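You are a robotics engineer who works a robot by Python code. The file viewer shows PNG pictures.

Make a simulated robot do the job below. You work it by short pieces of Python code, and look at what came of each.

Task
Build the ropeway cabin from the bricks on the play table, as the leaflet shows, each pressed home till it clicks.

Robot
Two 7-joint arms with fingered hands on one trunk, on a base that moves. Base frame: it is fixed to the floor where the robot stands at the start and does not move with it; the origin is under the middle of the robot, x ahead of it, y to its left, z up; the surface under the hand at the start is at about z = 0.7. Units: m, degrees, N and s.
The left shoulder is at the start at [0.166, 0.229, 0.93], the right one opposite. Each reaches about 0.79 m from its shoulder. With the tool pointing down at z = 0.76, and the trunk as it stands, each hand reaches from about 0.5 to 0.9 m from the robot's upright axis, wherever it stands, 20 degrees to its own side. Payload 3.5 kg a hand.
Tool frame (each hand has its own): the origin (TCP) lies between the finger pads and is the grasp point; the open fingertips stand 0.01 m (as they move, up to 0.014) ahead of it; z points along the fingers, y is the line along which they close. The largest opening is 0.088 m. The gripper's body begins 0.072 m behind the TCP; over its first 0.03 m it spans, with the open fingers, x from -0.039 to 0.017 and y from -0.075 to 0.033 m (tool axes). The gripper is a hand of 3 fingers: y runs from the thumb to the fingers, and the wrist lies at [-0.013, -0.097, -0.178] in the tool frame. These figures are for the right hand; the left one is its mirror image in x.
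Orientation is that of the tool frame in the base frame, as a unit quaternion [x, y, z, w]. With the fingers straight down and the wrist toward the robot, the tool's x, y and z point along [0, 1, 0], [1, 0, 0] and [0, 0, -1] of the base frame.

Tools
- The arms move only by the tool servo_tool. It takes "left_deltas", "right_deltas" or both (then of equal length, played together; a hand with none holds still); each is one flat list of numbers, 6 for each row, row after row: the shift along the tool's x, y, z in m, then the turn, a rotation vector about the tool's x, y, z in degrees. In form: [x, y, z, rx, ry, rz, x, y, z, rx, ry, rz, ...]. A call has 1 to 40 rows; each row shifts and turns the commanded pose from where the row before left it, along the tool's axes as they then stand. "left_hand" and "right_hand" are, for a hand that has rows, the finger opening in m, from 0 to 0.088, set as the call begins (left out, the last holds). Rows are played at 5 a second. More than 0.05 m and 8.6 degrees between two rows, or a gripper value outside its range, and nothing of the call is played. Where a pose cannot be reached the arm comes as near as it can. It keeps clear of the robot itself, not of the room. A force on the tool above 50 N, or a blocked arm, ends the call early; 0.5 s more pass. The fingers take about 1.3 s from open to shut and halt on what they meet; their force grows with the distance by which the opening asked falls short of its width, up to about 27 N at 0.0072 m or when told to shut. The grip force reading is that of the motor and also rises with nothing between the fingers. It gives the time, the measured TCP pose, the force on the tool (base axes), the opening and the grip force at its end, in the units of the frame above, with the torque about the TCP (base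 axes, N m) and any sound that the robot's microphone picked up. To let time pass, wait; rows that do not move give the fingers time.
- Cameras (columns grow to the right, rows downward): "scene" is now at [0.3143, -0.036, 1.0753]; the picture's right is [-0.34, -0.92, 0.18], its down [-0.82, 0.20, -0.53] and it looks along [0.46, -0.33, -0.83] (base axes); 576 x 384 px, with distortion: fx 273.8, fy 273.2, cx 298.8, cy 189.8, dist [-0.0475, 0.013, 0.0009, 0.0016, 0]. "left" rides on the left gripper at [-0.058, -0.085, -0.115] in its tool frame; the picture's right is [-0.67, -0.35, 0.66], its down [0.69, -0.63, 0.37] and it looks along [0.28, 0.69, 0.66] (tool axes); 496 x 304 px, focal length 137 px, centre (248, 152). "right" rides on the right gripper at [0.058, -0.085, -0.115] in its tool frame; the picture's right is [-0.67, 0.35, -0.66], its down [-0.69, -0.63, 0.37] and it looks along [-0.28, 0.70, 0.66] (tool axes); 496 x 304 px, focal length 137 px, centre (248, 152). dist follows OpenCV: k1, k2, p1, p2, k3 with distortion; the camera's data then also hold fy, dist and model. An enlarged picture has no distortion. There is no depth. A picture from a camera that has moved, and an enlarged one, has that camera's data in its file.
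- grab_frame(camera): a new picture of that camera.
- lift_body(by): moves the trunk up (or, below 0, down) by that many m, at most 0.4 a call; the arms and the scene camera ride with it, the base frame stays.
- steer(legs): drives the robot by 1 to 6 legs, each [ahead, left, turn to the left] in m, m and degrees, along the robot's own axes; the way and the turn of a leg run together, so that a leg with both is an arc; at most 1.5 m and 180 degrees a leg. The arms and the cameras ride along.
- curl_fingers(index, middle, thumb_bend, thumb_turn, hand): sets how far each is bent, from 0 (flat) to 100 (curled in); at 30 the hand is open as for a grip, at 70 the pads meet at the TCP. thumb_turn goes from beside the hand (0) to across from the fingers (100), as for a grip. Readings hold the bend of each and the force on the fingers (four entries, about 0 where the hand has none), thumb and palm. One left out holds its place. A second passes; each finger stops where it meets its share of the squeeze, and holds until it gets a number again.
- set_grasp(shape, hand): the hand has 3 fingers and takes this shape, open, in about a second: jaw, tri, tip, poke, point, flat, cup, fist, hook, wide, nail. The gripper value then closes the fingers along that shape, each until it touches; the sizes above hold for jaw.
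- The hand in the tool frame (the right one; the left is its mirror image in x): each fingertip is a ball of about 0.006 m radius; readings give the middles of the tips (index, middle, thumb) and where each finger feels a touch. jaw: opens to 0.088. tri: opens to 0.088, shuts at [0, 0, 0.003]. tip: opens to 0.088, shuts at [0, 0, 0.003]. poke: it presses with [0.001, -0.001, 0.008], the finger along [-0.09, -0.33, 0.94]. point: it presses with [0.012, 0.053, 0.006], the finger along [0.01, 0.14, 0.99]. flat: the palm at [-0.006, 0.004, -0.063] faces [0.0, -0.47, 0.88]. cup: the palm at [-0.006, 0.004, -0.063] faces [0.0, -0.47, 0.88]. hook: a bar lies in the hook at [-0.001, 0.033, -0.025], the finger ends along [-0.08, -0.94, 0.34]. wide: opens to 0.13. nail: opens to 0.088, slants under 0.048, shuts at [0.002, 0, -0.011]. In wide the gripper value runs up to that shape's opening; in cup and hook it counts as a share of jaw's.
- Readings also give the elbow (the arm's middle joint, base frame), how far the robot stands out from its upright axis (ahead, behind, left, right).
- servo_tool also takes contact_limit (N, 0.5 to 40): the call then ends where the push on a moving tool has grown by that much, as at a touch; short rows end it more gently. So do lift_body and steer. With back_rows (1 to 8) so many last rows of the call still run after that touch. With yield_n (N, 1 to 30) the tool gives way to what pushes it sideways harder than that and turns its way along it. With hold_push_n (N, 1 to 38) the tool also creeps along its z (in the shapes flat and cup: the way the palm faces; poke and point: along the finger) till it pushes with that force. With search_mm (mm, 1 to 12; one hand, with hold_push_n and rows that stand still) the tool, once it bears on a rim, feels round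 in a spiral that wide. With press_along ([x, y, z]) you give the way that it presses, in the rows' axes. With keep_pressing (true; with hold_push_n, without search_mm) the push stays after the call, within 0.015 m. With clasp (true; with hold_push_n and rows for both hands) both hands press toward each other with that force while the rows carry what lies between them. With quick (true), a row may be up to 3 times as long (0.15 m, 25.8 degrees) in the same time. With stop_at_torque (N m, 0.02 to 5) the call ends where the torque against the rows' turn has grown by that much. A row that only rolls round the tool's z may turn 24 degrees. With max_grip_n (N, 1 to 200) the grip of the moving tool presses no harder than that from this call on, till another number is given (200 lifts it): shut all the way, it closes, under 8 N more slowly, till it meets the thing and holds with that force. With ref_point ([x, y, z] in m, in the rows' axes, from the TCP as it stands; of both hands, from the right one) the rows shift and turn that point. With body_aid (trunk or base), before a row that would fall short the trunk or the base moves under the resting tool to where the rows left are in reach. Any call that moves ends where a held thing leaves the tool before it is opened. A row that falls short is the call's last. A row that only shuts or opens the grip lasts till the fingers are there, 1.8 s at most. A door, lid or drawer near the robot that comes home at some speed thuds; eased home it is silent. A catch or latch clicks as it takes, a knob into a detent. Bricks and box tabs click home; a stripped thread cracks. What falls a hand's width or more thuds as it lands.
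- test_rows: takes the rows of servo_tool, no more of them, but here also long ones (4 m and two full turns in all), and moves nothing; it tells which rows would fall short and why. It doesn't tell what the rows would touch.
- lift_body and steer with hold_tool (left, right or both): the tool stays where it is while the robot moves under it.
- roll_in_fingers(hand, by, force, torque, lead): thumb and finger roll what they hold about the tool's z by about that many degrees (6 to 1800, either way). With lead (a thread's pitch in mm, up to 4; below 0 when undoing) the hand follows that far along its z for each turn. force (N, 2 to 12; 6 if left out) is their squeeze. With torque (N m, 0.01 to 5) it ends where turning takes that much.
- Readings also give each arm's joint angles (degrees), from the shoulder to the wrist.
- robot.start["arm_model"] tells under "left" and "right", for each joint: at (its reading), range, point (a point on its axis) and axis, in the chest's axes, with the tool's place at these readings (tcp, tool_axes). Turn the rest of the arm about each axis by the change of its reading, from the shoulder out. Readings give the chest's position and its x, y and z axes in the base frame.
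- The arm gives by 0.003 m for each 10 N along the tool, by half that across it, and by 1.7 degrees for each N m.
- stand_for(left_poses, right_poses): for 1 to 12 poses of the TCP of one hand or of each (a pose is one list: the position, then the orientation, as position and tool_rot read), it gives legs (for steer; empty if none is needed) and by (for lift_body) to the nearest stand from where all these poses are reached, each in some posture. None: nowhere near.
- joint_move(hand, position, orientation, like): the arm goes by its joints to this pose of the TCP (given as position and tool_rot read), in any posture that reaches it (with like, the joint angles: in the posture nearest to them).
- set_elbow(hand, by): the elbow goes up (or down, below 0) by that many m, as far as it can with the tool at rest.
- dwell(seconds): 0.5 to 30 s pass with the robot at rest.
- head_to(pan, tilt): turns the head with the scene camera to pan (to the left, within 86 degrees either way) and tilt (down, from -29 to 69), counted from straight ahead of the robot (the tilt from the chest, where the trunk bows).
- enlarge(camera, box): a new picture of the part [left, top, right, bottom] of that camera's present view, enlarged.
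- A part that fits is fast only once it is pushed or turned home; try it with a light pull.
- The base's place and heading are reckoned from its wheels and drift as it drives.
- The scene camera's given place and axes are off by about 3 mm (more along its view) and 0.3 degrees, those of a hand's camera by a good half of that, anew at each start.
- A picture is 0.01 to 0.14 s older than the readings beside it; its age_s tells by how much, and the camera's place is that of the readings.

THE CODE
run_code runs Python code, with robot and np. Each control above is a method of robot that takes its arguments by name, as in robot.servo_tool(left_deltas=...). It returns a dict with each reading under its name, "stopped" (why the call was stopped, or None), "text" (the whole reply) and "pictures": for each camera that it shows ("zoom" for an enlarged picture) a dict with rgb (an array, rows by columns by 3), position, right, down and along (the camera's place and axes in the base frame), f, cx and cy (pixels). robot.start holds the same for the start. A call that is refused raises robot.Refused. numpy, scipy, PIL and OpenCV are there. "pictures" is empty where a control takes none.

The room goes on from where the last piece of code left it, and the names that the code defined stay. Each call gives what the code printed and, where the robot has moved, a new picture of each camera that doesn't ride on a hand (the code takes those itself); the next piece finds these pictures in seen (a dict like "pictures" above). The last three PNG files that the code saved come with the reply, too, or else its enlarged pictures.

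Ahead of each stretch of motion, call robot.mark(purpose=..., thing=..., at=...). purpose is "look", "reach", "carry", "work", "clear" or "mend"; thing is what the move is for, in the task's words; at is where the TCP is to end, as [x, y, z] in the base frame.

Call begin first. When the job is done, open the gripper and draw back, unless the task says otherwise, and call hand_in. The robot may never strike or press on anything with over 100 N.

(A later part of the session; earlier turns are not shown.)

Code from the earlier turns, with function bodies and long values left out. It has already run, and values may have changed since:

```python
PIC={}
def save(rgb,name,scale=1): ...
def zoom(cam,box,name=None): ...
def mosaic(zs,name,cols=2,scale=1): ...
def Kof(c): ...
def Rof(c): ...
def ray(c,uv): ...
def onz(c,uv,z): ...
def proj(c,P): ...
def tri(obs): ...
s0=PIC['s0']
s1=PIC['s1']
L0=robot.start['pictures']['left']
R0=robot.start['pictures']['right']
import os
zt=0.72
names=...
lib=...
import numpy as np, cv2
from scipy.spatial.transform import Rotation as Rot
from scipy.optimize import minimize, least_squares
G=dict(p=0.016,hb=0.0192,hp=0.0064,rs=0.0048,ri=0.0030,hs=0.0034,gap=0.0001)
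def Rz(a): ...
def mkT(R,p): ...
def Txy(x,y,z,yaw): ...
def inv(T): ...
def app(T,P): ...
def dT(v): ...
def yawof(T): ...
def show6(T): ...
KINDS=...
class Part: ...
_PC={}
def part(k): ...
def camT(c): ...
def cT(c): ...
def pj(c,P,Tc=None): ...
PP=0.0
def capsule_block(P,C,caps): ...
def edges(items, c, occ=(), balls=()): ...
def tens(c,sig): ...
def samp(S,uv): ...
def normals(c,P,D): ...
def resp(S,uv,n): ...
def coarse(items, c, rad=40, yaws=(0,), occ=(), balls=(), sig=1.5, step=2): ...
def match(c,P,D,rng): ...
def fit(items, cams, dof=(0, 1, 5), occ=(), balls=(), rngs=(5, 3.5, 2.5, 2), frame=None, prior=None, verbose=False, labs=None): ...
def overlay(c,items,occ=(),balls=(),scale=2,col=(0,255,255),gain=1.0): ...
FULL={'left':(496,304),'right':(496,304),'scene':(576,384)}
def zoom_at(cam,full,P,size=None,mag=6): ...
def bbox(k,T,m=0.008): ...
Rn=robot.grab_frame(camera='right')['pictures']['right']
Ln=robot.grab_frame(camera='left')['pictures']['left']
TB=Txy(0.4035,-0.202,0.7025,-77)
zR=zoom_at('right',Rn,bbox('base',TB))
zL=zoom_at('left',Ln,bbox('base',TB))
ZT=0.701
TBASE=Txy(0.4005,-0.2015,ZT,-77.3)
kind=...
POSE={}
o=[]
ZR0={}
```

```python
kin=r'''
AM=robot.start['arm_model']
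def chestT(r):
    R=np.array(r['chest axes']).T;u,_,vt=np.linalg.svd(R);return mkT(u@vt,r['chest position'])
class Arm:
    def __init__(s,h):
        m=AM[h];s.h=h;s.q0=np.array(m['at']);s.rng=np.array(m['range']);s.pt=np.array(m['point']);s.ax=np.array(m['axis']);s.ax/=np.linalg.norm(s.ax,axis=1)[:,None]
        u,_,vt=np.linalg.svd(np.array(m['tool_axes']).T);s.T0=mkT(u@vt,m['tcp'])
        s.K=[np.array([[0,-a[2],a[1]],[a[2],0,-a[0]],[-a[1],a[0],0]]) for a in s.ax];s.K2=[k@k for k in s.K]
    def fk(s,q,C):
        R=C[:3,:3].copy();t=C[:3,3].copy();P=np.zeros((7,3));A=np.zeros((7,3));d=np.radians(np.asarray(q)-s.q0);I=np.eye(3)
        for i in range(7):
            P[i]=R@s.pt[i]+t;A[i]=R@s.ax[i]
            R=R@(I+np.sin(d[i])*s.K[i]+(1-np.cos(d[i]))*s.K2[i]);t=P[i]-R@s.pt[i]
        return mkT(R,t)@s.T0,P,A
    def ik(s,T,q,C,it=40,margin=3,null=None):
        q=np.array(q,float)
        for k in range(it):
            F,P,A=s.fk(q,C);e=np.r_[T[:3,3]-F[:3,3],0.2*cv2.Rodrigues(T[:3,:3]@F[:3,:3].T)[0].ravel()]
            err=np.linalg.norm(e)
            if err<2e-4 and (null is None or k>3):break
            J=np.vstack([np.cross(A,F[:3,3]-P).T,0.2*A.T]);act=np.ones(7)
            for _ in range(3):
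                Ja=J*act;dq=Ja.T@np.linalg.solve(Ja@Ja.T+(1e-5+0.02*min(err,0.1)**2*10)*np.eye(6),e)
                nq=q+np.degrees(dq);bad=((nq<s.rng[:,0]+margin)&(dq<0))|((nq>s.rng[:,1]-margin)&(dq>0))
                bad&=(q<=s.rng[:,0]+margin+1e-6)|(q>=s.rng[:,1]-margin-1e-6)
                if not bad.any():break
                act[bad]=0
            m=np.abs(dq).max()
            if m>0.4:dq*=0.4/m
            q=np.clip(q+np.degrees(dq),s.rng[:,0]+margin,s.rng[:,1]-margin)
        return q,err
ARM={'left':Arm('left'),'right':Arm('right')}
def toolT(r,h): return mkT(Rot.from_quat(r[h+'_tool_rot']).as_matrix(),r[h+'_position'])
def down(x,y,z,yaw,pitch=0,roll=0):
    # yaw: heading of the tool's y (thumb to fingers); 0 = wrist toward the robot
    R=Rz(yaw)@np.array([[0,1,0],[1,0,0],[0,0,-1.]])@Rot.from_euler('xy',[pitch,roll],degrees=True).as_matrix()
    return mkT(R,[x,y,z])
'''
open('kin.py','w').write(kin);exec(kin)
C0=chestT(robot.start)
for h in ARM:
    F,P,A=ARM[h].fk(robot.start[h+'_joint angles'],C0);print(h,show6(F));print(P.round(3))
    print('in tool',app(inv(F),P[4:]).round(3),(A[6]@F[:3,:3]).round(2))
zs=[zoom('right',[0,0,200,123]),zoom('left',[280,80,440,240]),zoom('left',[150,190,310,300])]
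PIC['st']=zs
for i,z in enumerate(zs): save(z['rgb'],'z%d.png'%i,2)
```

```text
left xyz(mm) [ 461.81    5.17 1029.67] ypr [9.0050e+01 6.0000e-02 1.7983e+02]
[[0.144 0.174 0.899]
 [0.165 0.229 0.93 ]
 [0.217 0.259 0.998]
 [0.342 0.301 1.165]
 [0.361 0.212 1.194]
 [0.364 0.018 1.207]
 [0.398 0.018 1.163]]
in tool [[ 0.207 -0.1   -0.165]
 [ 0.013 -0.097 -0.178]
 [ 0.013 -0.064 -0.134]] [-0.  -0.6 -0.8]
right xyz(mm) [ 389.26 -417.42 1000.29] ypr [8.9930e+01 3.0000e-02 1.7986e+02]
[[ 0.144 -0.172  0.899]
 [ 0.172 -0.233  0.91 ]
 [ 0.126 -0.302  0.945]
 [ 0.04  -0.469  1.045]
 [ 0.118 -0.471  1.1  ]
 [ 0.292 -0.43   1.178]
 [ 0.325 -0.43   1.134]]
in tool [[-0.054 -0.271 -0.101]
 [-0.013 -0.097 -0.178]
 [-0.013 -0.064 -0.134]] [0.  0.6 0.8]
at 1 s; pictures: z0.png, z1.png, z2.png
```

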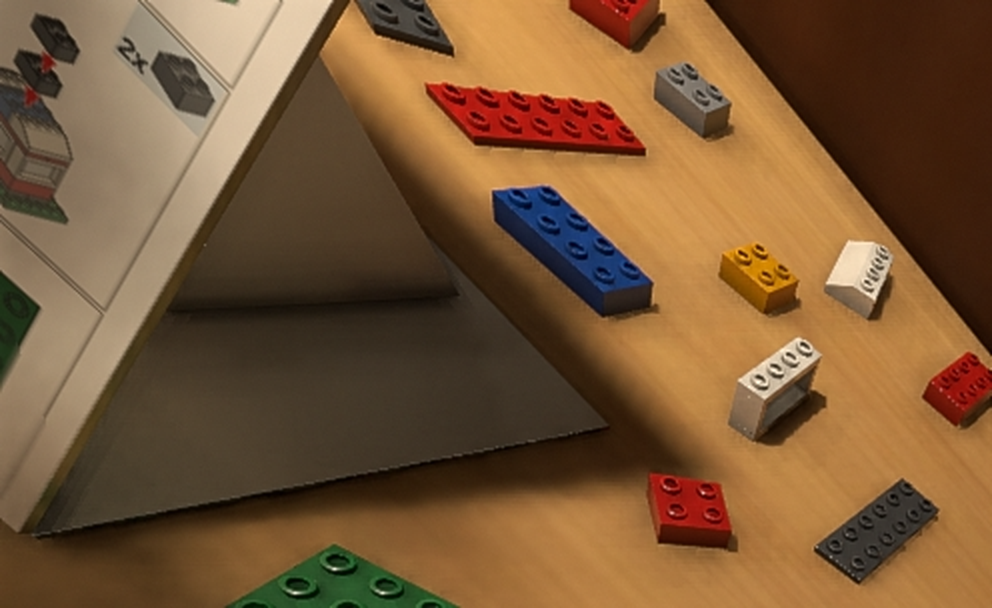

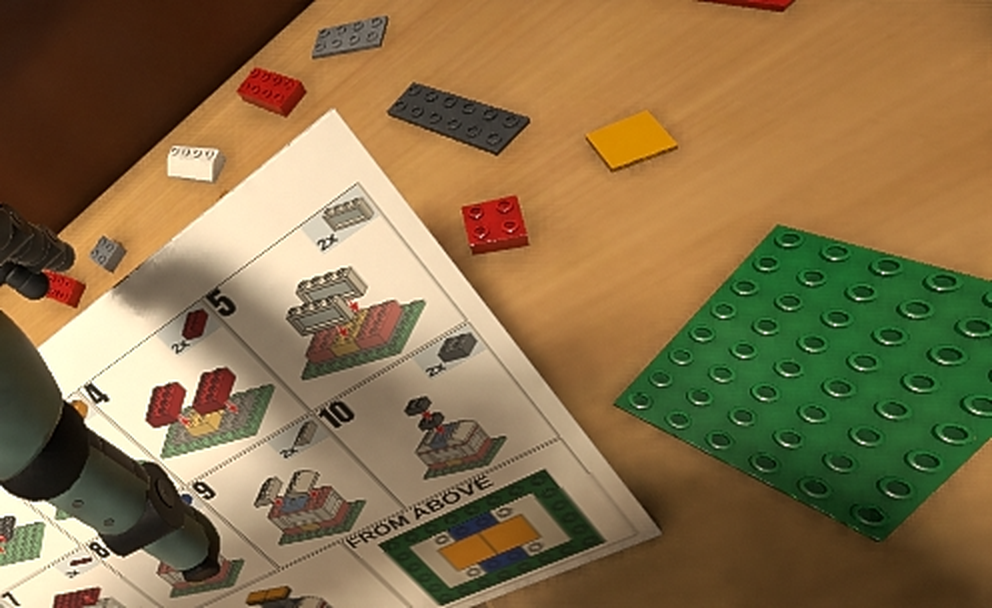

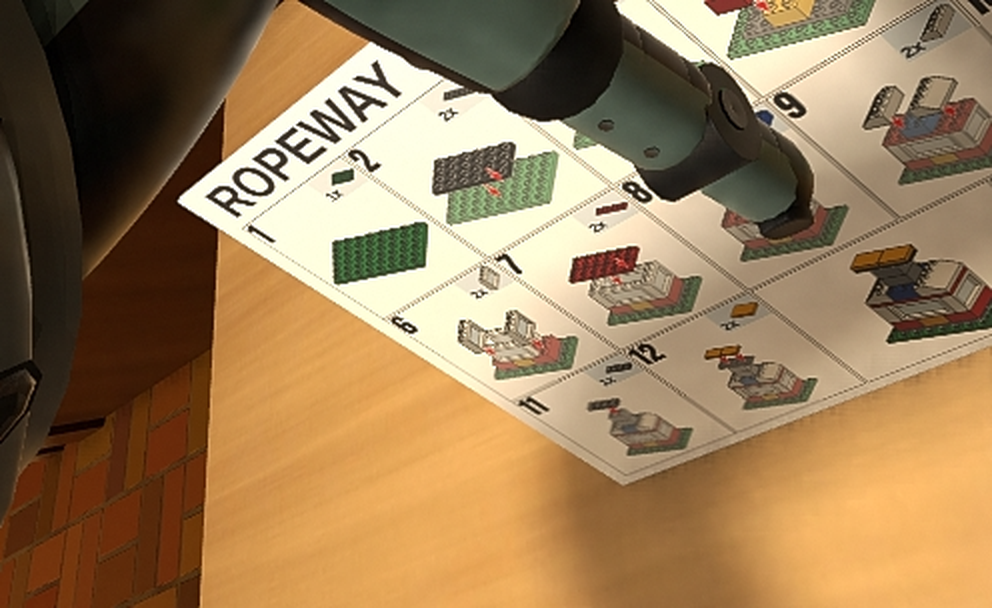

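```python
z0,z1,z2=PIC['st']
print('foot',onz(z0,[(33/2,538/2),(608/2,426/2),(458/2,296/2),(170/2,312/2)],ZT+0.002))
print('BR',onz(z1,[(661/2,535/2)],ZT+0.004),onz(s0,[(271,288)],ZT+0.004),onz(s1,[(446,339)],ZT+0.004), 'BL',onz(z2,[(625/2,485/2)],ZT+0.004),onz(s1,[(159,244)],ZT+.004))
print('TR',tri([(s0,(268,19)),(z1,(333/2,109/2))]),'TL',tri([(s1,(115,27)),(z2,(177/2,200/2))]))
print('table s0',onz(s0,[(532,304),(391,60),(283,383),(270,57)],ZT))
print('table s1',onz(s1,[(0,253),(215,383),(0,168),(120,72)],ZT))
print('table R0',onz(R0,[(260/2,607/2),(0,405/2),(258/2,0),(480/2,260/2),(497/2,305/2)],ZT))
def pose7(T): return [float(v) for v in np.r_[T[:3,3],Rot.from_matrix(T[:3,:3]).as_quat()]]
for nme,h,T in [('red24B','left',down(.825,.155,.71,30)),('red24B','right',down(.825,.155,.71,30)),('base','right',down(.40,-.2,.72,12)),('base','right',down(.40,-.2,.72,102)),('base hi','right',down(.40,-.2,.88,12)),('win4','right',down(.79,-.49,.72,40)),('win1','right',down(.29,-.33,.72,70))]:
    r=robot.stand_for(**{h+'_poses':[pose7(T)]});print(nme,h,r['text'])
```

```text
foot [[ 0.37540802 -0.09259348  0.703     ]
 [ 0.56527509 -0.11280563  0.703     ]
 [ 0.56424913 -0.02951043  0.703     ]
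 [ 0.46708023 -0.01887945  0.703     ]]
BR [[ 0.37673277 -0.09144795  0.705     ]] [[ 0.38332311 -0.09341069  0.705     ]] [[ 0.38651495 -0.09180148  0.705     ]] BL [[0.42512622 0.32558241 0.705     ]] [[0.43101438 0.32736411 0.705     ]]
TR (array([ 0.52301141, -0.10787576,  0.97123014]), [array([0.5, 0. ]), array([-0.5,  0.3])]) TL (array([0.57139028, 0.30032844, 0.97094361]), [array([0.4, 0.2]), array([-0.4,  0.2])])
table s0 [[ 0.23285689 -0.47295688  0.701     ]
 [ 0.85548463 -0.57927212  0.701     ]
 [ 0.27851622 -0.07528114  0.701     ]
 [ 0.88926995 -0.24604513  0.701     ]]
table s1 [[0.35791667 0.62960302 0.701     ]
 [0.28201718 0.16402671 0.701     ]
 [0.52834458 0.83401905 0.701     ]
 [0.90916983 0.76121203 0.701     ]]
table R0 [[ 0.23183712 -0.47924819  0.701     ]
 [ 0.27335953 -0.22094481  0.701     ]
 [ 0.8531809   0.16652326  0.701     ]
 [ 0.80629686 -0.44909587  0.701     ]
 [ 0.7406087  -0.5426721   0.701     ]]
red24B left legs: [[0.075, 0.0, 0.0], [0.0, 0.0, -15.0]]
by: 0.0
red24B right legs: [[0.15, 0.15, 0.0]]
by: 0.0
base right legs: []
by: 0.1
base right legs: []
by: 0.0
base hi right legs: [[0.0, -0.075, 0.0]]
by: 0.0
win4 right legs: [[0.075, -0.225, 0.0], [0.0, 0.0, 15.0]]
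by: 0.0
win1 right legs: []
by: 0.1
at 1 s; pictures: scene
```

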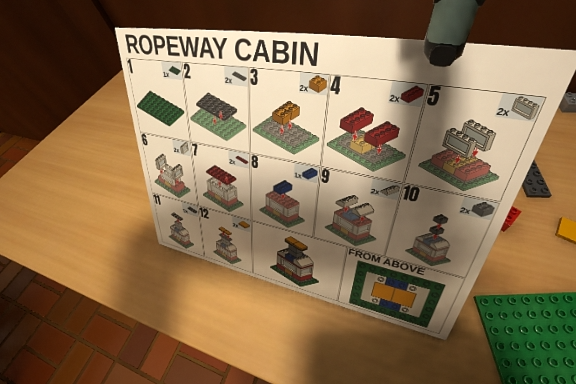

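```python
def topview(c,z=ZT,xr=(0.1,1.0),yr=(-0.7,0.9),res=0.001):
    xs=np.arange(xr[1],xr[0],-res);ys=np.arange(yr[1],yr[0],-res)
    Y,X=np.meshgrid(ys,xs);P=np.c_[X.ravel(),Y.ravel(),np.full(X.size,z)]
    q=(P-np.asarray(c['position']))@Rof(c).T
    uv=proj(c,P);uv[(q[:,2]<0.05)|(np.hypot(q[:,0],q[:,1])/q[:,2]>2.3)]=-10
    uv=uv.reshape(X.shape+(2,)).astype(np.float32)
    im=cv2.remap(c['rgb'],uv[...,0],uv[...,1],cv2.INTER_LINEAR)
    im=np.clip(255*(im/255.)**0.7,0,255).astype(np.uint8)
    for x in np.arange(np.ceil(xr[0]*10),xr[1]*10)/10:
        i=int((xr[1]-x)/res);cv2.line(im,(0,i),(im.shape[1],i),(0,255,255),1);cv2.putText(im,'%.1f'%x,(2,i-2),0,.4,(255,255,255))
    for y in np.arange(np.ceil(yr[0]*10),yr[1]*10)/10:
        i=int((yr[1]-y)/res);cv2.line(im,(i,0),(i,im.shape[0]),(0,255,255),1);cv2.putText(im,'%.1f'%y,(i+2,12),0,.4,(255,255,255))
    return {'rgb':im}
mosaic([topview(c,res=0.002) for c in (s0,s1,R0,L0)],'m1.png',cols=2)
```

```text
at 1 s; pictures: m1.png
```

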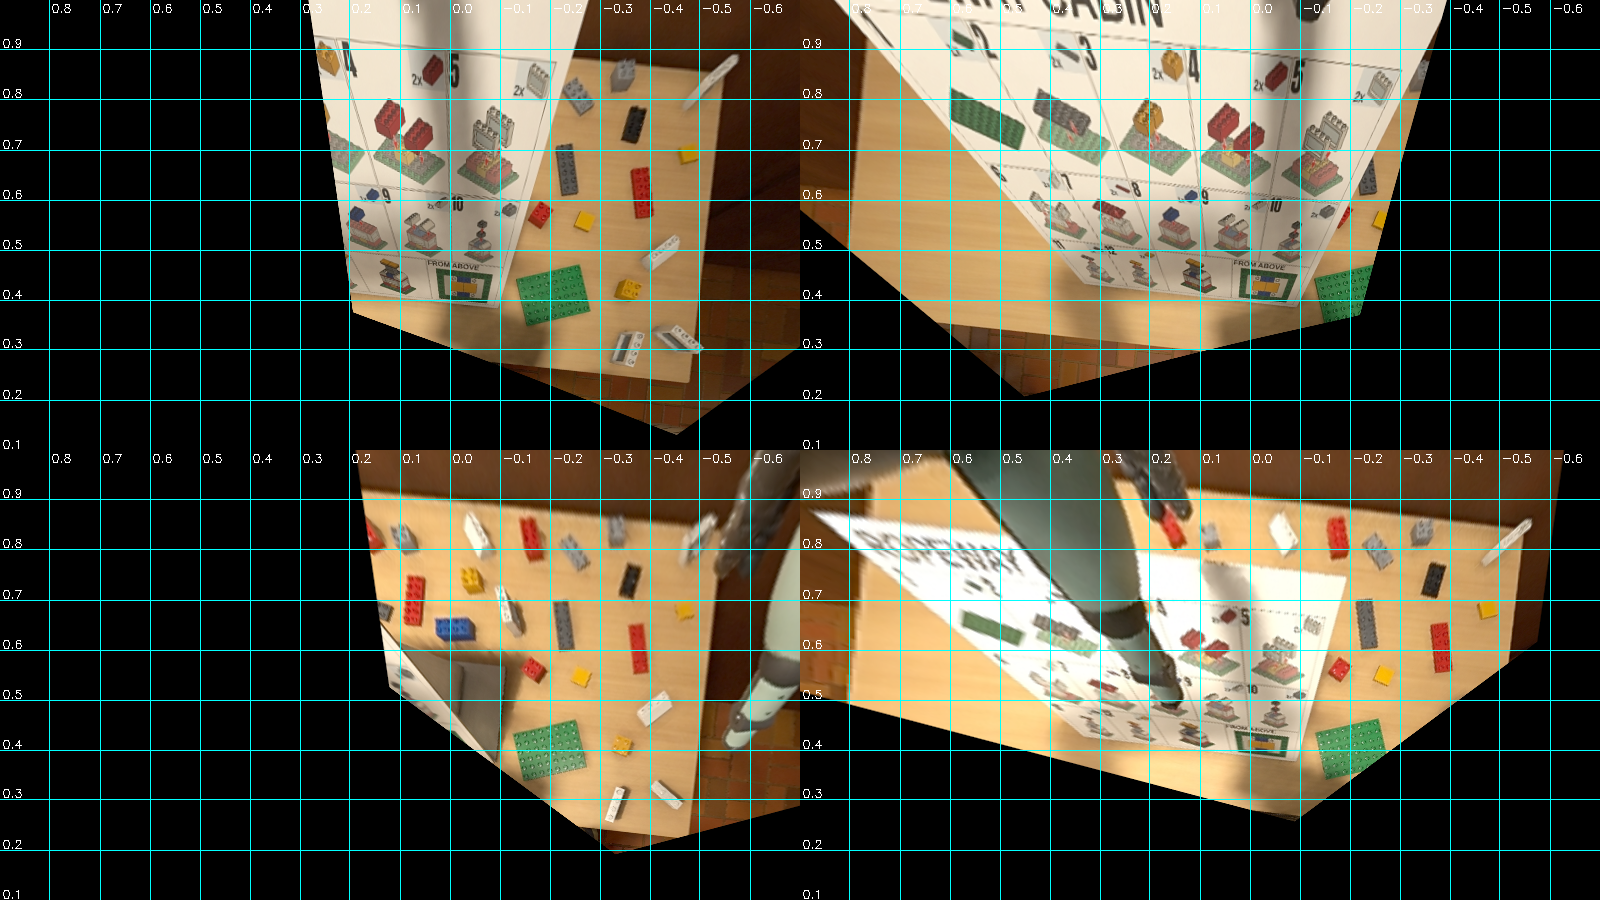

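```python
LOG=[]
def brief(r,hs=('left','right')):
    s='t=%.1f stopped=%s'%(r['time_s'],r['stopped'])
    for h in hs:
        s+='\n %s pos %s F %s M %s open %s grip %s ff %s q %s elbow %s'%(h,r[h+'_position'],r[h+'_ft_force'],r[h+'_moment'],r[h+'_opening'],r[h+'_gripper_force'],r[h+'_finger forces'],r[h+'_joint angles'],r[h+'_elbow'])
    known=set(robot.start.keys())
    for k,v in r.items():
        if k not in known: s+='\n %s: %s'%(k,v)
    return s
robot.mark(purpose='reach',thing='bricks behind the leaflet',at=[0.467,0.002,1.176])
r=robot.lift_body(by=0.15);LOG.append(r);print(r['text'])
robot.mark(purpose='look',thing='green plate and table edge',at=[0.467,0.002,1.176])
r=robot.head_to(pan=-30,tilt=55);LOG.append(r);print(r['head pan, tilt'])
Rn=robot.grab_frame(camera='right')['pictures']['right'];Ln=robot.grab_frame(camera='left')['pictures']['left']
save(Ln['rgb'],'l0.png',2);save(Rn['rgb'],'r0.png',2)
```

```text
time_s: 3.8
left_position: [0.4695, 0.0022, 1.1741]
left_tool_rot: [0.706, 0.708, 0.0, -0.001]
left_ft_force: [-0.8, 0.7, -0.5]
left_moment: [0.02, 0.03, 0.01]
left_opening: 0.0878
left_gripper_force: 0.0
left_shape: jaw
left_bend: [30.0, 30.0, 30.0, 97.0]
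left_finger forces: [0.0, 0.0, 0.1, 0.1, 0.0, 0.0]
left_fingertips: [[-0.0055, 0.0488, 0.0024], [0.0093, 0.0497, 0.0031], [-0.0004, -0.0502, 0.0014]]
left_joint angles: [149.4, 49.1, -94.2, 99.7, 130.6, -94.7, 108.6]
left_elbow: [0.2774, 0.2906, 1.3464]
right_position: [0.397, -0.4196, 1.1451]
right_tool_rot: [0.707, 0.707, 0.0, -0.001]
right_ft_force: [0.1, 0.0, 0.1]
right_moment: [0.01, 0.01, 0.01]
right_opening: 0.0875
right_gripper_force: 0.1
right_shape: jaw
right_bend: [30.0, 30.0, 30.0, 97.0]
right_finger forces: [0.1, 0.0, 0.1, 0.1, 0.1, 0.1]
right_fingertips: [[0.0045, 0.0494, 0.0027], [-0.0095, 0.0506, 0.0023], [-0.0004, -0.0499, 0.0007]]
right_joint angles: [64.3, 136.0, -35.0, 114.9, 142.9, -72.8, 35.1]
right_elbow: [0.0201, -0.4732, 1.2671]
trunk travel left (down, up): [-0.175, 0.28]
robot x, y, heading: [0.0018, 0.0012, 0.0]
stands out: [0.533, 0.23, 0.348, 0.548]
chest position: [0.0356, -0.0017, 1.0954]
chest axes: [[0.9781, 0.0003, -0.208], [0.0, 1.0, 0.0014], [0.208, -0.0014, 0.9781]]
head pan, tilt: [15.0, 27.9]
[-30.0, 55.0]
at 5 s; pictures: scene, l0.png, r0.png
```

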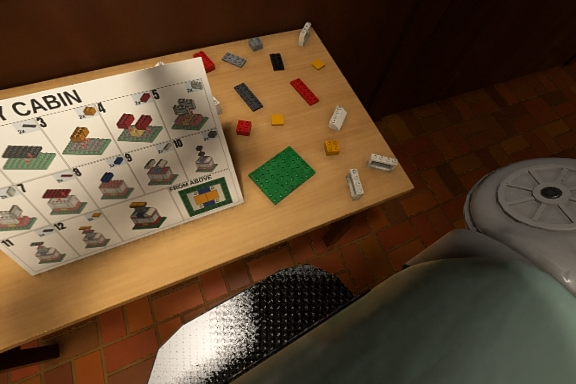

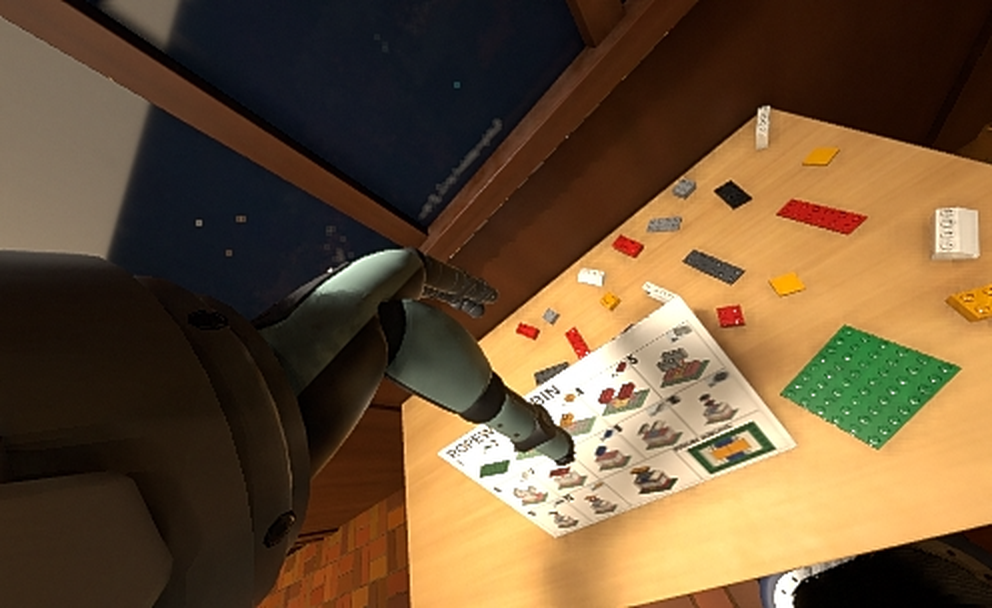

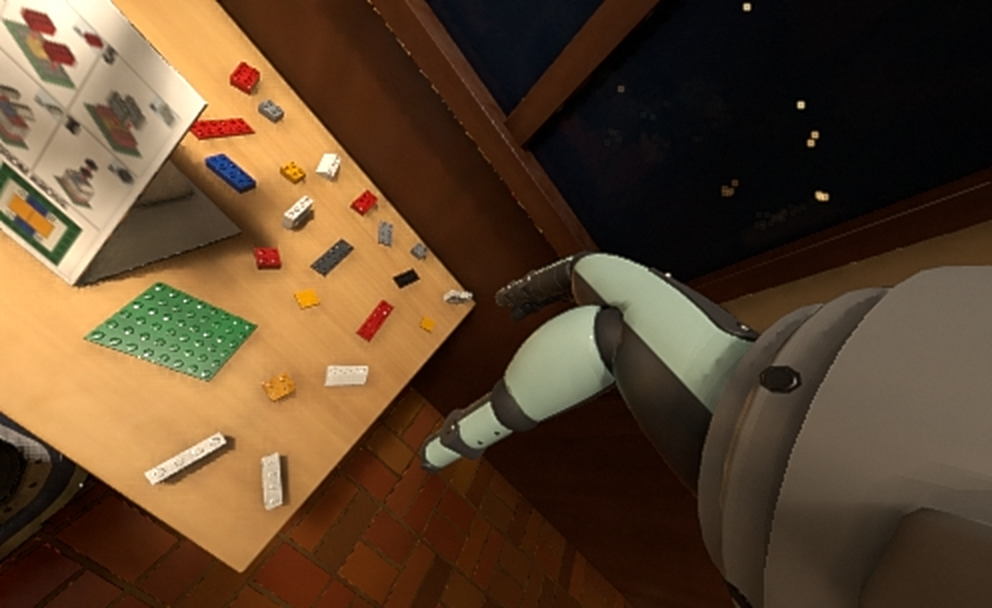

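```python
s2=seen['scene'];PIC['s2']=s2
print({a:b for a,b in s2.items() if a!='rgb'})
def bright(a,g=0.5): return np.clip(255*(a/255.)**g,0,255).astype(np.uint8)
save(bright(s2['rgb']),'a.png',2.5)
zl=zoom('left',[330,230,496,304]);zr=zoom('right',[0,170,166,304])
mosaic([{'rgb':bright(zl['rgb'])},{'rgb':bright(zr['rgb'])}],'m1.png',cols=2,scale=1.5)
ZR1={};ZL1={};ZS1={}
o=[]
for nme in ['dark26B','red24B','greyB','red26B']:
    k=kind[nme];T=POSE[nme]
    z=zoom_at('left',Ln,bbox(k,T));o.append(overlay(z,[(k,T)],scale=1))
mosaic(o,'m2.png',cols=2,scale=1.5)
```

```text
{'position': array([ 0.157 , -0.0378,  1.2742]), 'right': array([-0.4896, -0.8659,  0.1026]), 'down': array([-0.8127,  0.4105, -0.4136]), 'along': array([ 0.316 , -0.2859, -0.9047]), 'f': 273.8, 'cx': 298.8, 'cy': 189.8, 'fy': 273.2, 'dist': array([-0.0475,  0.013 ,  0.0009,  0.0016,  0.    ]), 'model': 'radial', 'age_s': 0.034}
at 5 s; pictures: a.png, m1.png, m2.png
```

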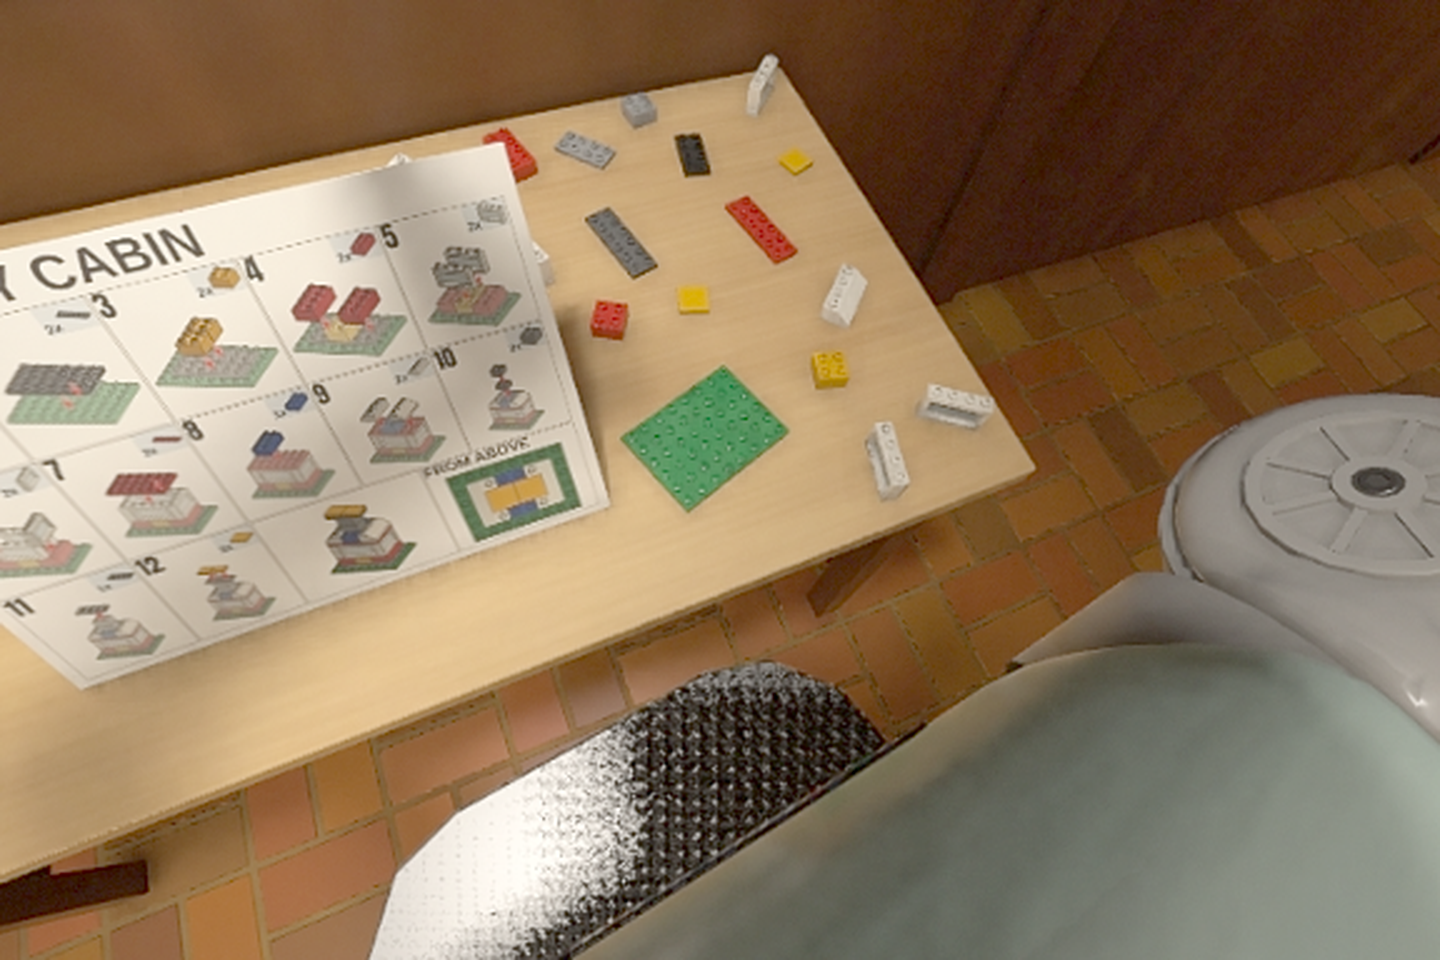

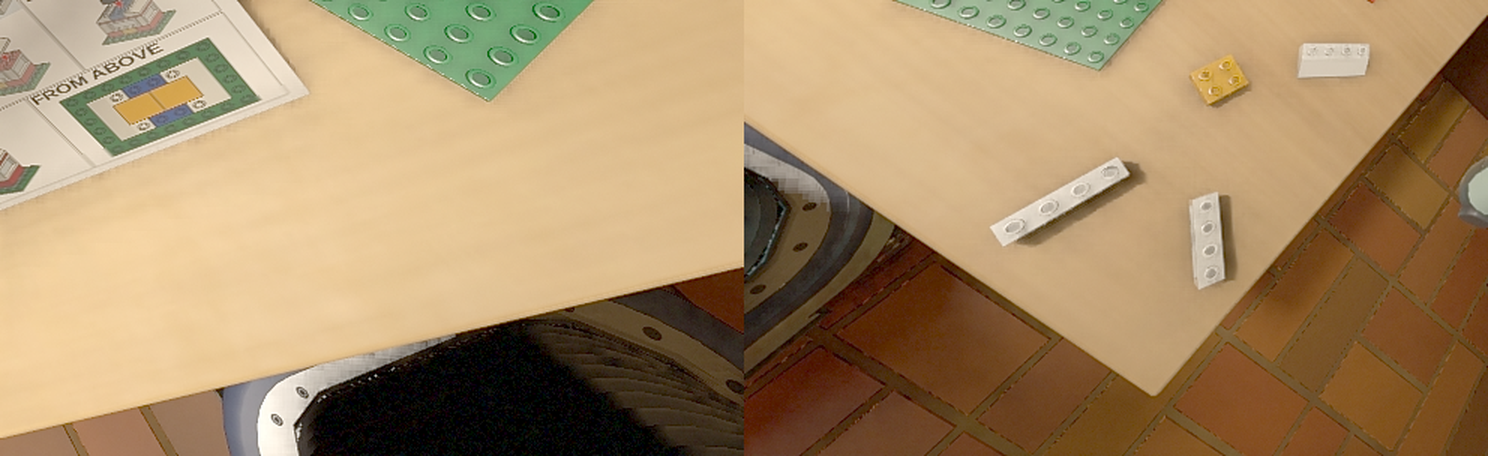

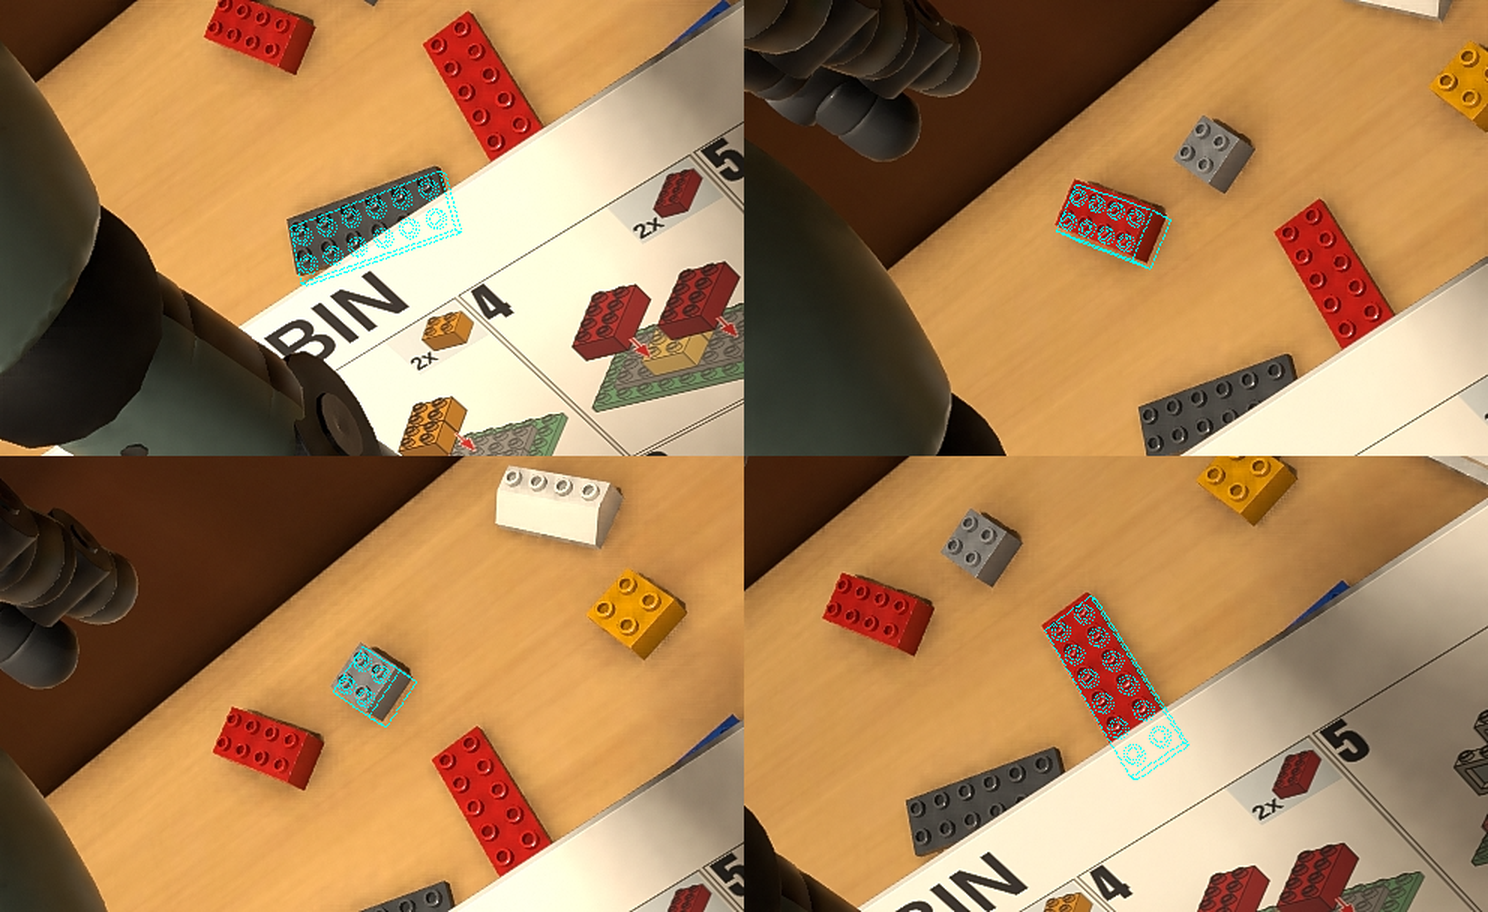

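```python
print('legs',onz(s2,np.array([(818,616),(808,597),(147,893),(147,862)])/2.5,0).round(3))
for z in (0.15,0.25,0.35,0.6): print(z,onz(s2,np.array([(880,740),(830,680),(760,660),(700,675),(440,830),(395,875),(370,958)])/2.5,z).round(3)[:,:2].tolist())
for z in (0.1,0.2,0.3):
    print('L',z,onz(zl,np.array([(222,420),(260,410),(300,430),(670,290),(743,335)])/1.5,z).round(3)[:,:2].tolist())
    print('R',z,onz(zr,np.array([(900-744,230),(744-744,345),(845-744,215),(790-744,225)])/1.5,z).round(3)[:,:2].tolist())
print('wall',onz(s2,np.array([(945,300),(1410,168)])/2.5,0).round(3))
print('table',onz(s2,np.array([(1035,468),(778,65),(0,870),(0,222)])/2.5,ZT).round(3))
VIEWS=[]  # (camera name, reading, picture, part name)
rd=LOG[-1]
for nme in POSE: VIEWS.append(('right',LOG0 if False else robot.start,ZR0[nme],nme))
POSE['base']=TBASE;kind['base']='base'
VIEWS+= [('right',robot.start,zR,'base'),('left',robot.start,zL,'base')]
vis={'right':['base','win1','win2','yelA','slopeA','red26A','tileA','tileB','dark26A','win3','yelB','blue','greyB','red24B','slopeB','red24A','black','win4','greyA'],
     'left':['base','slopeA','red26A','tileA','tileB','dark26A','yelB','greyB','red24B','slopeB','red24A','black','win4','greyA','red22'],
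     'scene':['base','win1','win2','yelA','slopeA','red26A','tileA','tileB','dark26A','black','win4','greyA','red22']}
full={'right':Rn,'left':Ln,'scene':s2}
for cam in vis:
    for nme in vis[cam]:
        z=zoom_at(cam,full[cam],bbox(kind[nme],POSE[nme]));VIEWS.append((cam,rd,z,nme))
        k=kind[nme];T=POSE[nme]
        M,sc=coarse([(k,T)],z,rad=24,yaws=(-2,0,2),step=2);T=M@T
        M,info=fit([(k,T)],[z]);T=M@T;z['fit']=T
        print(cam,nme,round(float(sc),2),np.round((T[:2,3]-POSE[nme][:2,3])*1000,1),round(yawof(T@inv(POSE[nme])),1),info['frac'])
save(np.zeros((8,8,3)),'a.png')
```

```text
legs [[ 0.283 -0.416  0.   ]
 [ 0.323 -0.418  0.   ]
 [ 0.406  0.738  0.   ]
 [ 0.449  0.73   0.   ]]
0.15 [[0.052, -0.354], [0.169, -0.333], [0.252, -0.249], [0.277, -0.152], [0.262, 0.278], [0.237, 0.352], [0.158, 0.413]]
0.25 [[0.061, -0.326], [0.168, -0.307], [0.243, -0.23], [0.266, -0.142], [0.252, 0.25], [0.23, 0.317], [0.158, 0.373]]
0.35 [[0.071, -0.298], [0.167, -0.281], [0.235, -0.211], [0.256, -0.132], [0.243, 0.222], [0.223, 0.283], [0.158, 0.333]]
0.6 [[0.094, -0.227], [0.164, -0.215], [0.214, -0.164], [0.229, -0.106], [0.22, 0.152], [0.205, 0.196], [0.158, 0.233]]
L 0.1 [[0.169, 0.206], [0.165, 0.164], [0.143, 0.143], [0.141, -0.208], [0.105, -0.216]]
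R 0.1 [[0.175, -0.188], [0.048, -0.183], [0.167, -0.133], [0.141, -0.105]]
L 0.2 [[0.187, 0.185], [0.183, 0.146], [0.163, 0.127], [0.161, -0.195], [0.128, -0.203]]
R 0.2 [[0.186, -0.203], [0.07, -0.199], [0.179, -0.152], [0.156, -0.127]]
L 0.3 [[0.205, 0.163], [0.202, 0.128], [0.183, 0.11], [0.182, -0.182], [0.152, -0.189]]
R 0.3 [[0.198, -0.218], [0.093, -0.214], [0.191, -0.172], [0.17, -0.149]]
wall [[ 0.792 -1.105  0.   ]
 [ 0.585 -2.855  0.   ]]
table [[ 0.235 -0.477  0.701]
 [ 0.856 -0.547  0.701]
 [ 0.331  0.392  0.701]
 [ 0.951  0.326  0.701]]
right base 0.85 [-0.9 -2.6] 0.0 0.92
right win1 0.95 [ 0.6 -1.9] -0.2 0.87
right win2 0.93 [ 0.6 -1.7] -0.0 0.96
right yelA 0.87 [ 0.4 -1.8] 0.1 0.92
right slopeA 0.96 [ 0.5 -1.6] 0.2 0.92
right red26A 0.88 [ 0.2 -1.8] -0.0 0.9
right tileA 1.0 [ 0.4 -1.7] 0.1 0.95
right tileB 1.0 [-0.1 -0.8] 0.3 0.96
right dark26A 0.76 [ 0.1 -1.9] -0.1 0.82
right win3 0.89 [ 0.1 -1.9] -0.0 0.9
right yelB 0.8 [ 0.2 -2. ] 0.1 0.94
right blue 0.87 [ 0.2 -1.9] -0.1 0.89
right greyB 0.78 [ 0.4 -1.7] 0.1 0.9
right red24B 0.76 [ 0.5 -1.8] -0.0 0.88
right slopeB 0.91 [ 0.1 -2. ] -0.2 0.91
right red24A 0.75 [-0.2 -1.9] 0.0 0.89
right black 0.76 [-0.2 -1.8] 0.1 0.86
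right win4 0.81 [-0.3 -1.5] 0.1 0.92
right greyA 0.71 [-0.3 -1.7] -0.1 0.9
left base 0.83 [1.7 2.1] -0.1 0.95
left slopeA 0.91 [1.5 2.5] -0.5 0.85
left red26A 0.91 [1.1 1.6] -0.3 0.96
left tileA 1.0 [2.4 1.8] -0.3 0.87
left tileB 1.07 [0.4 2. ] 0.2 0.98
left dark26A 0.88 [2.  0.7] -0.3 0.89
left yelB 0.85 [ 3.1 -0. ] -0.1 0.88
left greyB 0.76 [ 3.9 -0.3] -0.3 0.94
left red24B 0.81 [ 4.3 -0.6] -0.7 0.92
left slopeB 0.85 [ 3.  -0.9] -1.7 0.86
left red24A 0.83 [ 1.7 -0.3] -0.5 0.9
left black 0.8 [0.8 1.1] -0.4 0.88
left win4 0.95 [-0.7  1.3] -0.2 0.93
left greyA 0.81 [0.3 0.2] -0.7 0.94
left red22 0.94 [2.5 1. ] -0.3 0.94
scene base 0.83 [ 8.8 -2.1] 0.3 0.94
scene win1 0.82 [10.8 -2.6] 0.2 0.94
scene win2 0.88 [11.2 -1.9] 0.1 0.97
scene yelA 0.9 [10.8 -2.3] 0.2 0.98
scene slopeA 1.02 [11.2 -2.2] 0.1 0.92
scene red26A 0.94 [11.4 -2.1] 0.1 0.96
scene tileA 1.14 [10.8 -1.2] 0.3 0.99
scene tileB 1.07 [11.8 -1.8] 0.3 0.98
scene dark26A 0.92 [11.  -1.9] 0.1 0.91
scene black 0.85 [12.2 -1.8] 0.1 0.89
scene win4 0.97 [12.4 -2.2] 0.1 0.93
scene greyA 0.84 [12.2 -1.8] 0.1 0.92
scene red22 0.96 [10.2 -2.2] 0.4 0.91
at 5 s; pictures: a.png
```

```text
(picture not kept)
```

```python
za=zoom('scene',[130,250,330,384]);zb=zoom('scene',[250,240,430,360])
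save(bright(za['rgb']),'a.png',2);save(bright(zb['rgb']),'b.png',2)
```

```text
at 5 s; pictures: a.png, b.png
```

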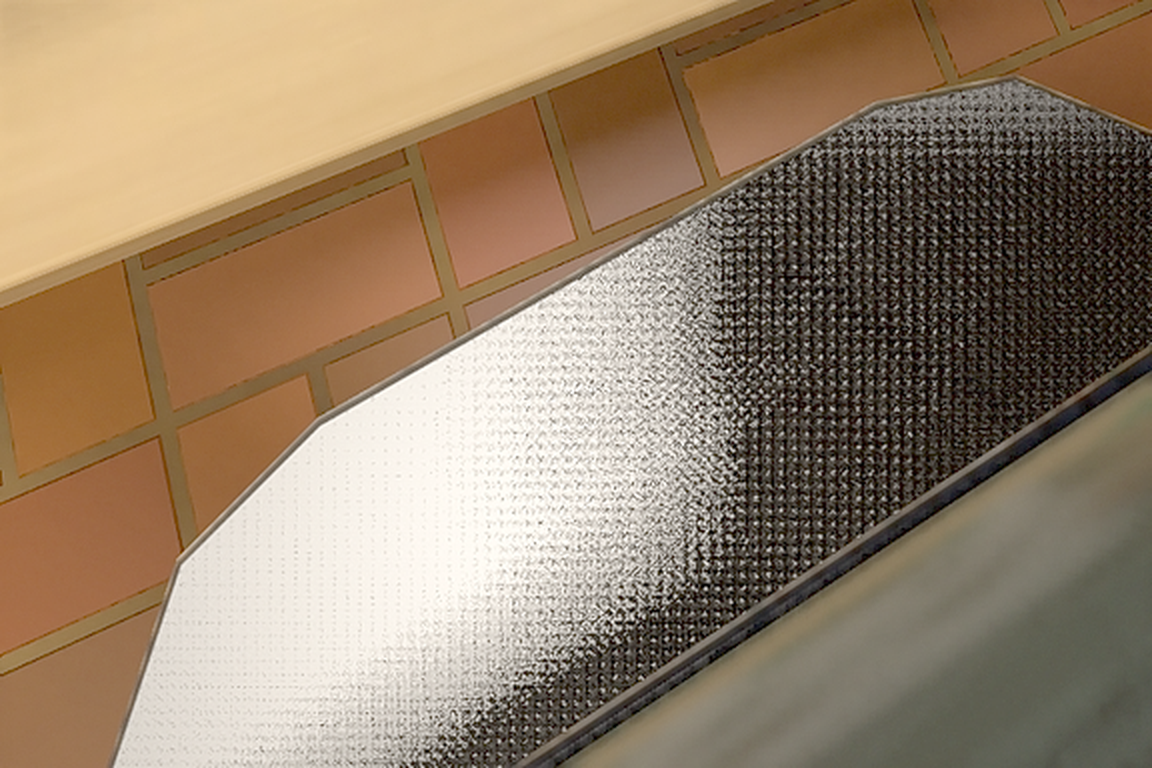

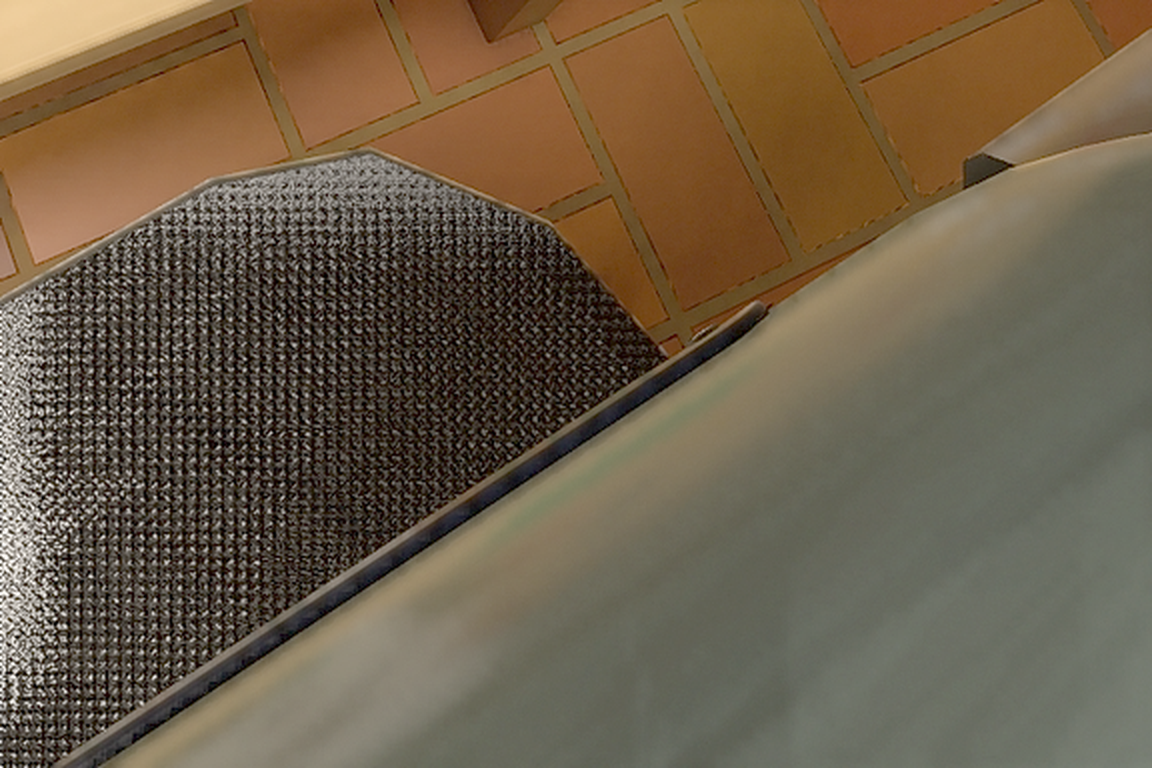

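```python
for z in (0.3,0.5,0.6,0.7,0.8,0.9,1.0,1.1):
    P=onz(za,np.array([(178,561),(319,421),(872,103),(1018,76)])/2,z);print(z,P[:,:2].round(3).tolist(),(P[0,1]+P[3,1]).round(4)/2,(P[1,1]+P[2,1]).round(4)/2)
zl=zoom('left',[400,255,496,304]);save(bright(zl['rgb']),'a.png',2)
zr=zoom('right',[0,195,83,290]);save(bright(zr['rgb']),'b.png',2)
```

```text
0.3 [[0.23, 0.299], [0.258, 0.212], [0.262, -0.143], [0.232, -0.233]] 0.03265 0.0342
0.5 [[0.215, 0.23], [0.237, 0.16], [0.241, -0.122], [0.217, -0.193]] 0.01815 0.01945
0.6 [[0.207, 0.195], [0.227, 0.135], [0.23, -0.111], [0.209, -0.173]] 0.01095 0.01205
0.7 [[0.2, 0.161], [0.216, 0.109], [0.219, -0.1], [0.201, -0.153]] 0.0037 0.00465
0.8 [[0.192, 0.126], [0.206, 0.084], [0.208, -0.089], [0.194, -0.133]] -0.0035 -0.00275
0.9 [[0.185, 0.091], [0.196, 0.058], [0.198, -0.078], [0.186, -0.113]] -0.01075 -0.01015
1.0 [[0.177, 0.057], [0.185, 0.032], [0.187, -0.067], [0.178, -0.093]] -0.018 -0.01755
1.1 [[0.17, 0.022], [0.175, 0.007], [0.176, -0.057], [0.17, -0.073]] -0.0252 -0.0249
at 5 s; pictures: a.png, b.png
```

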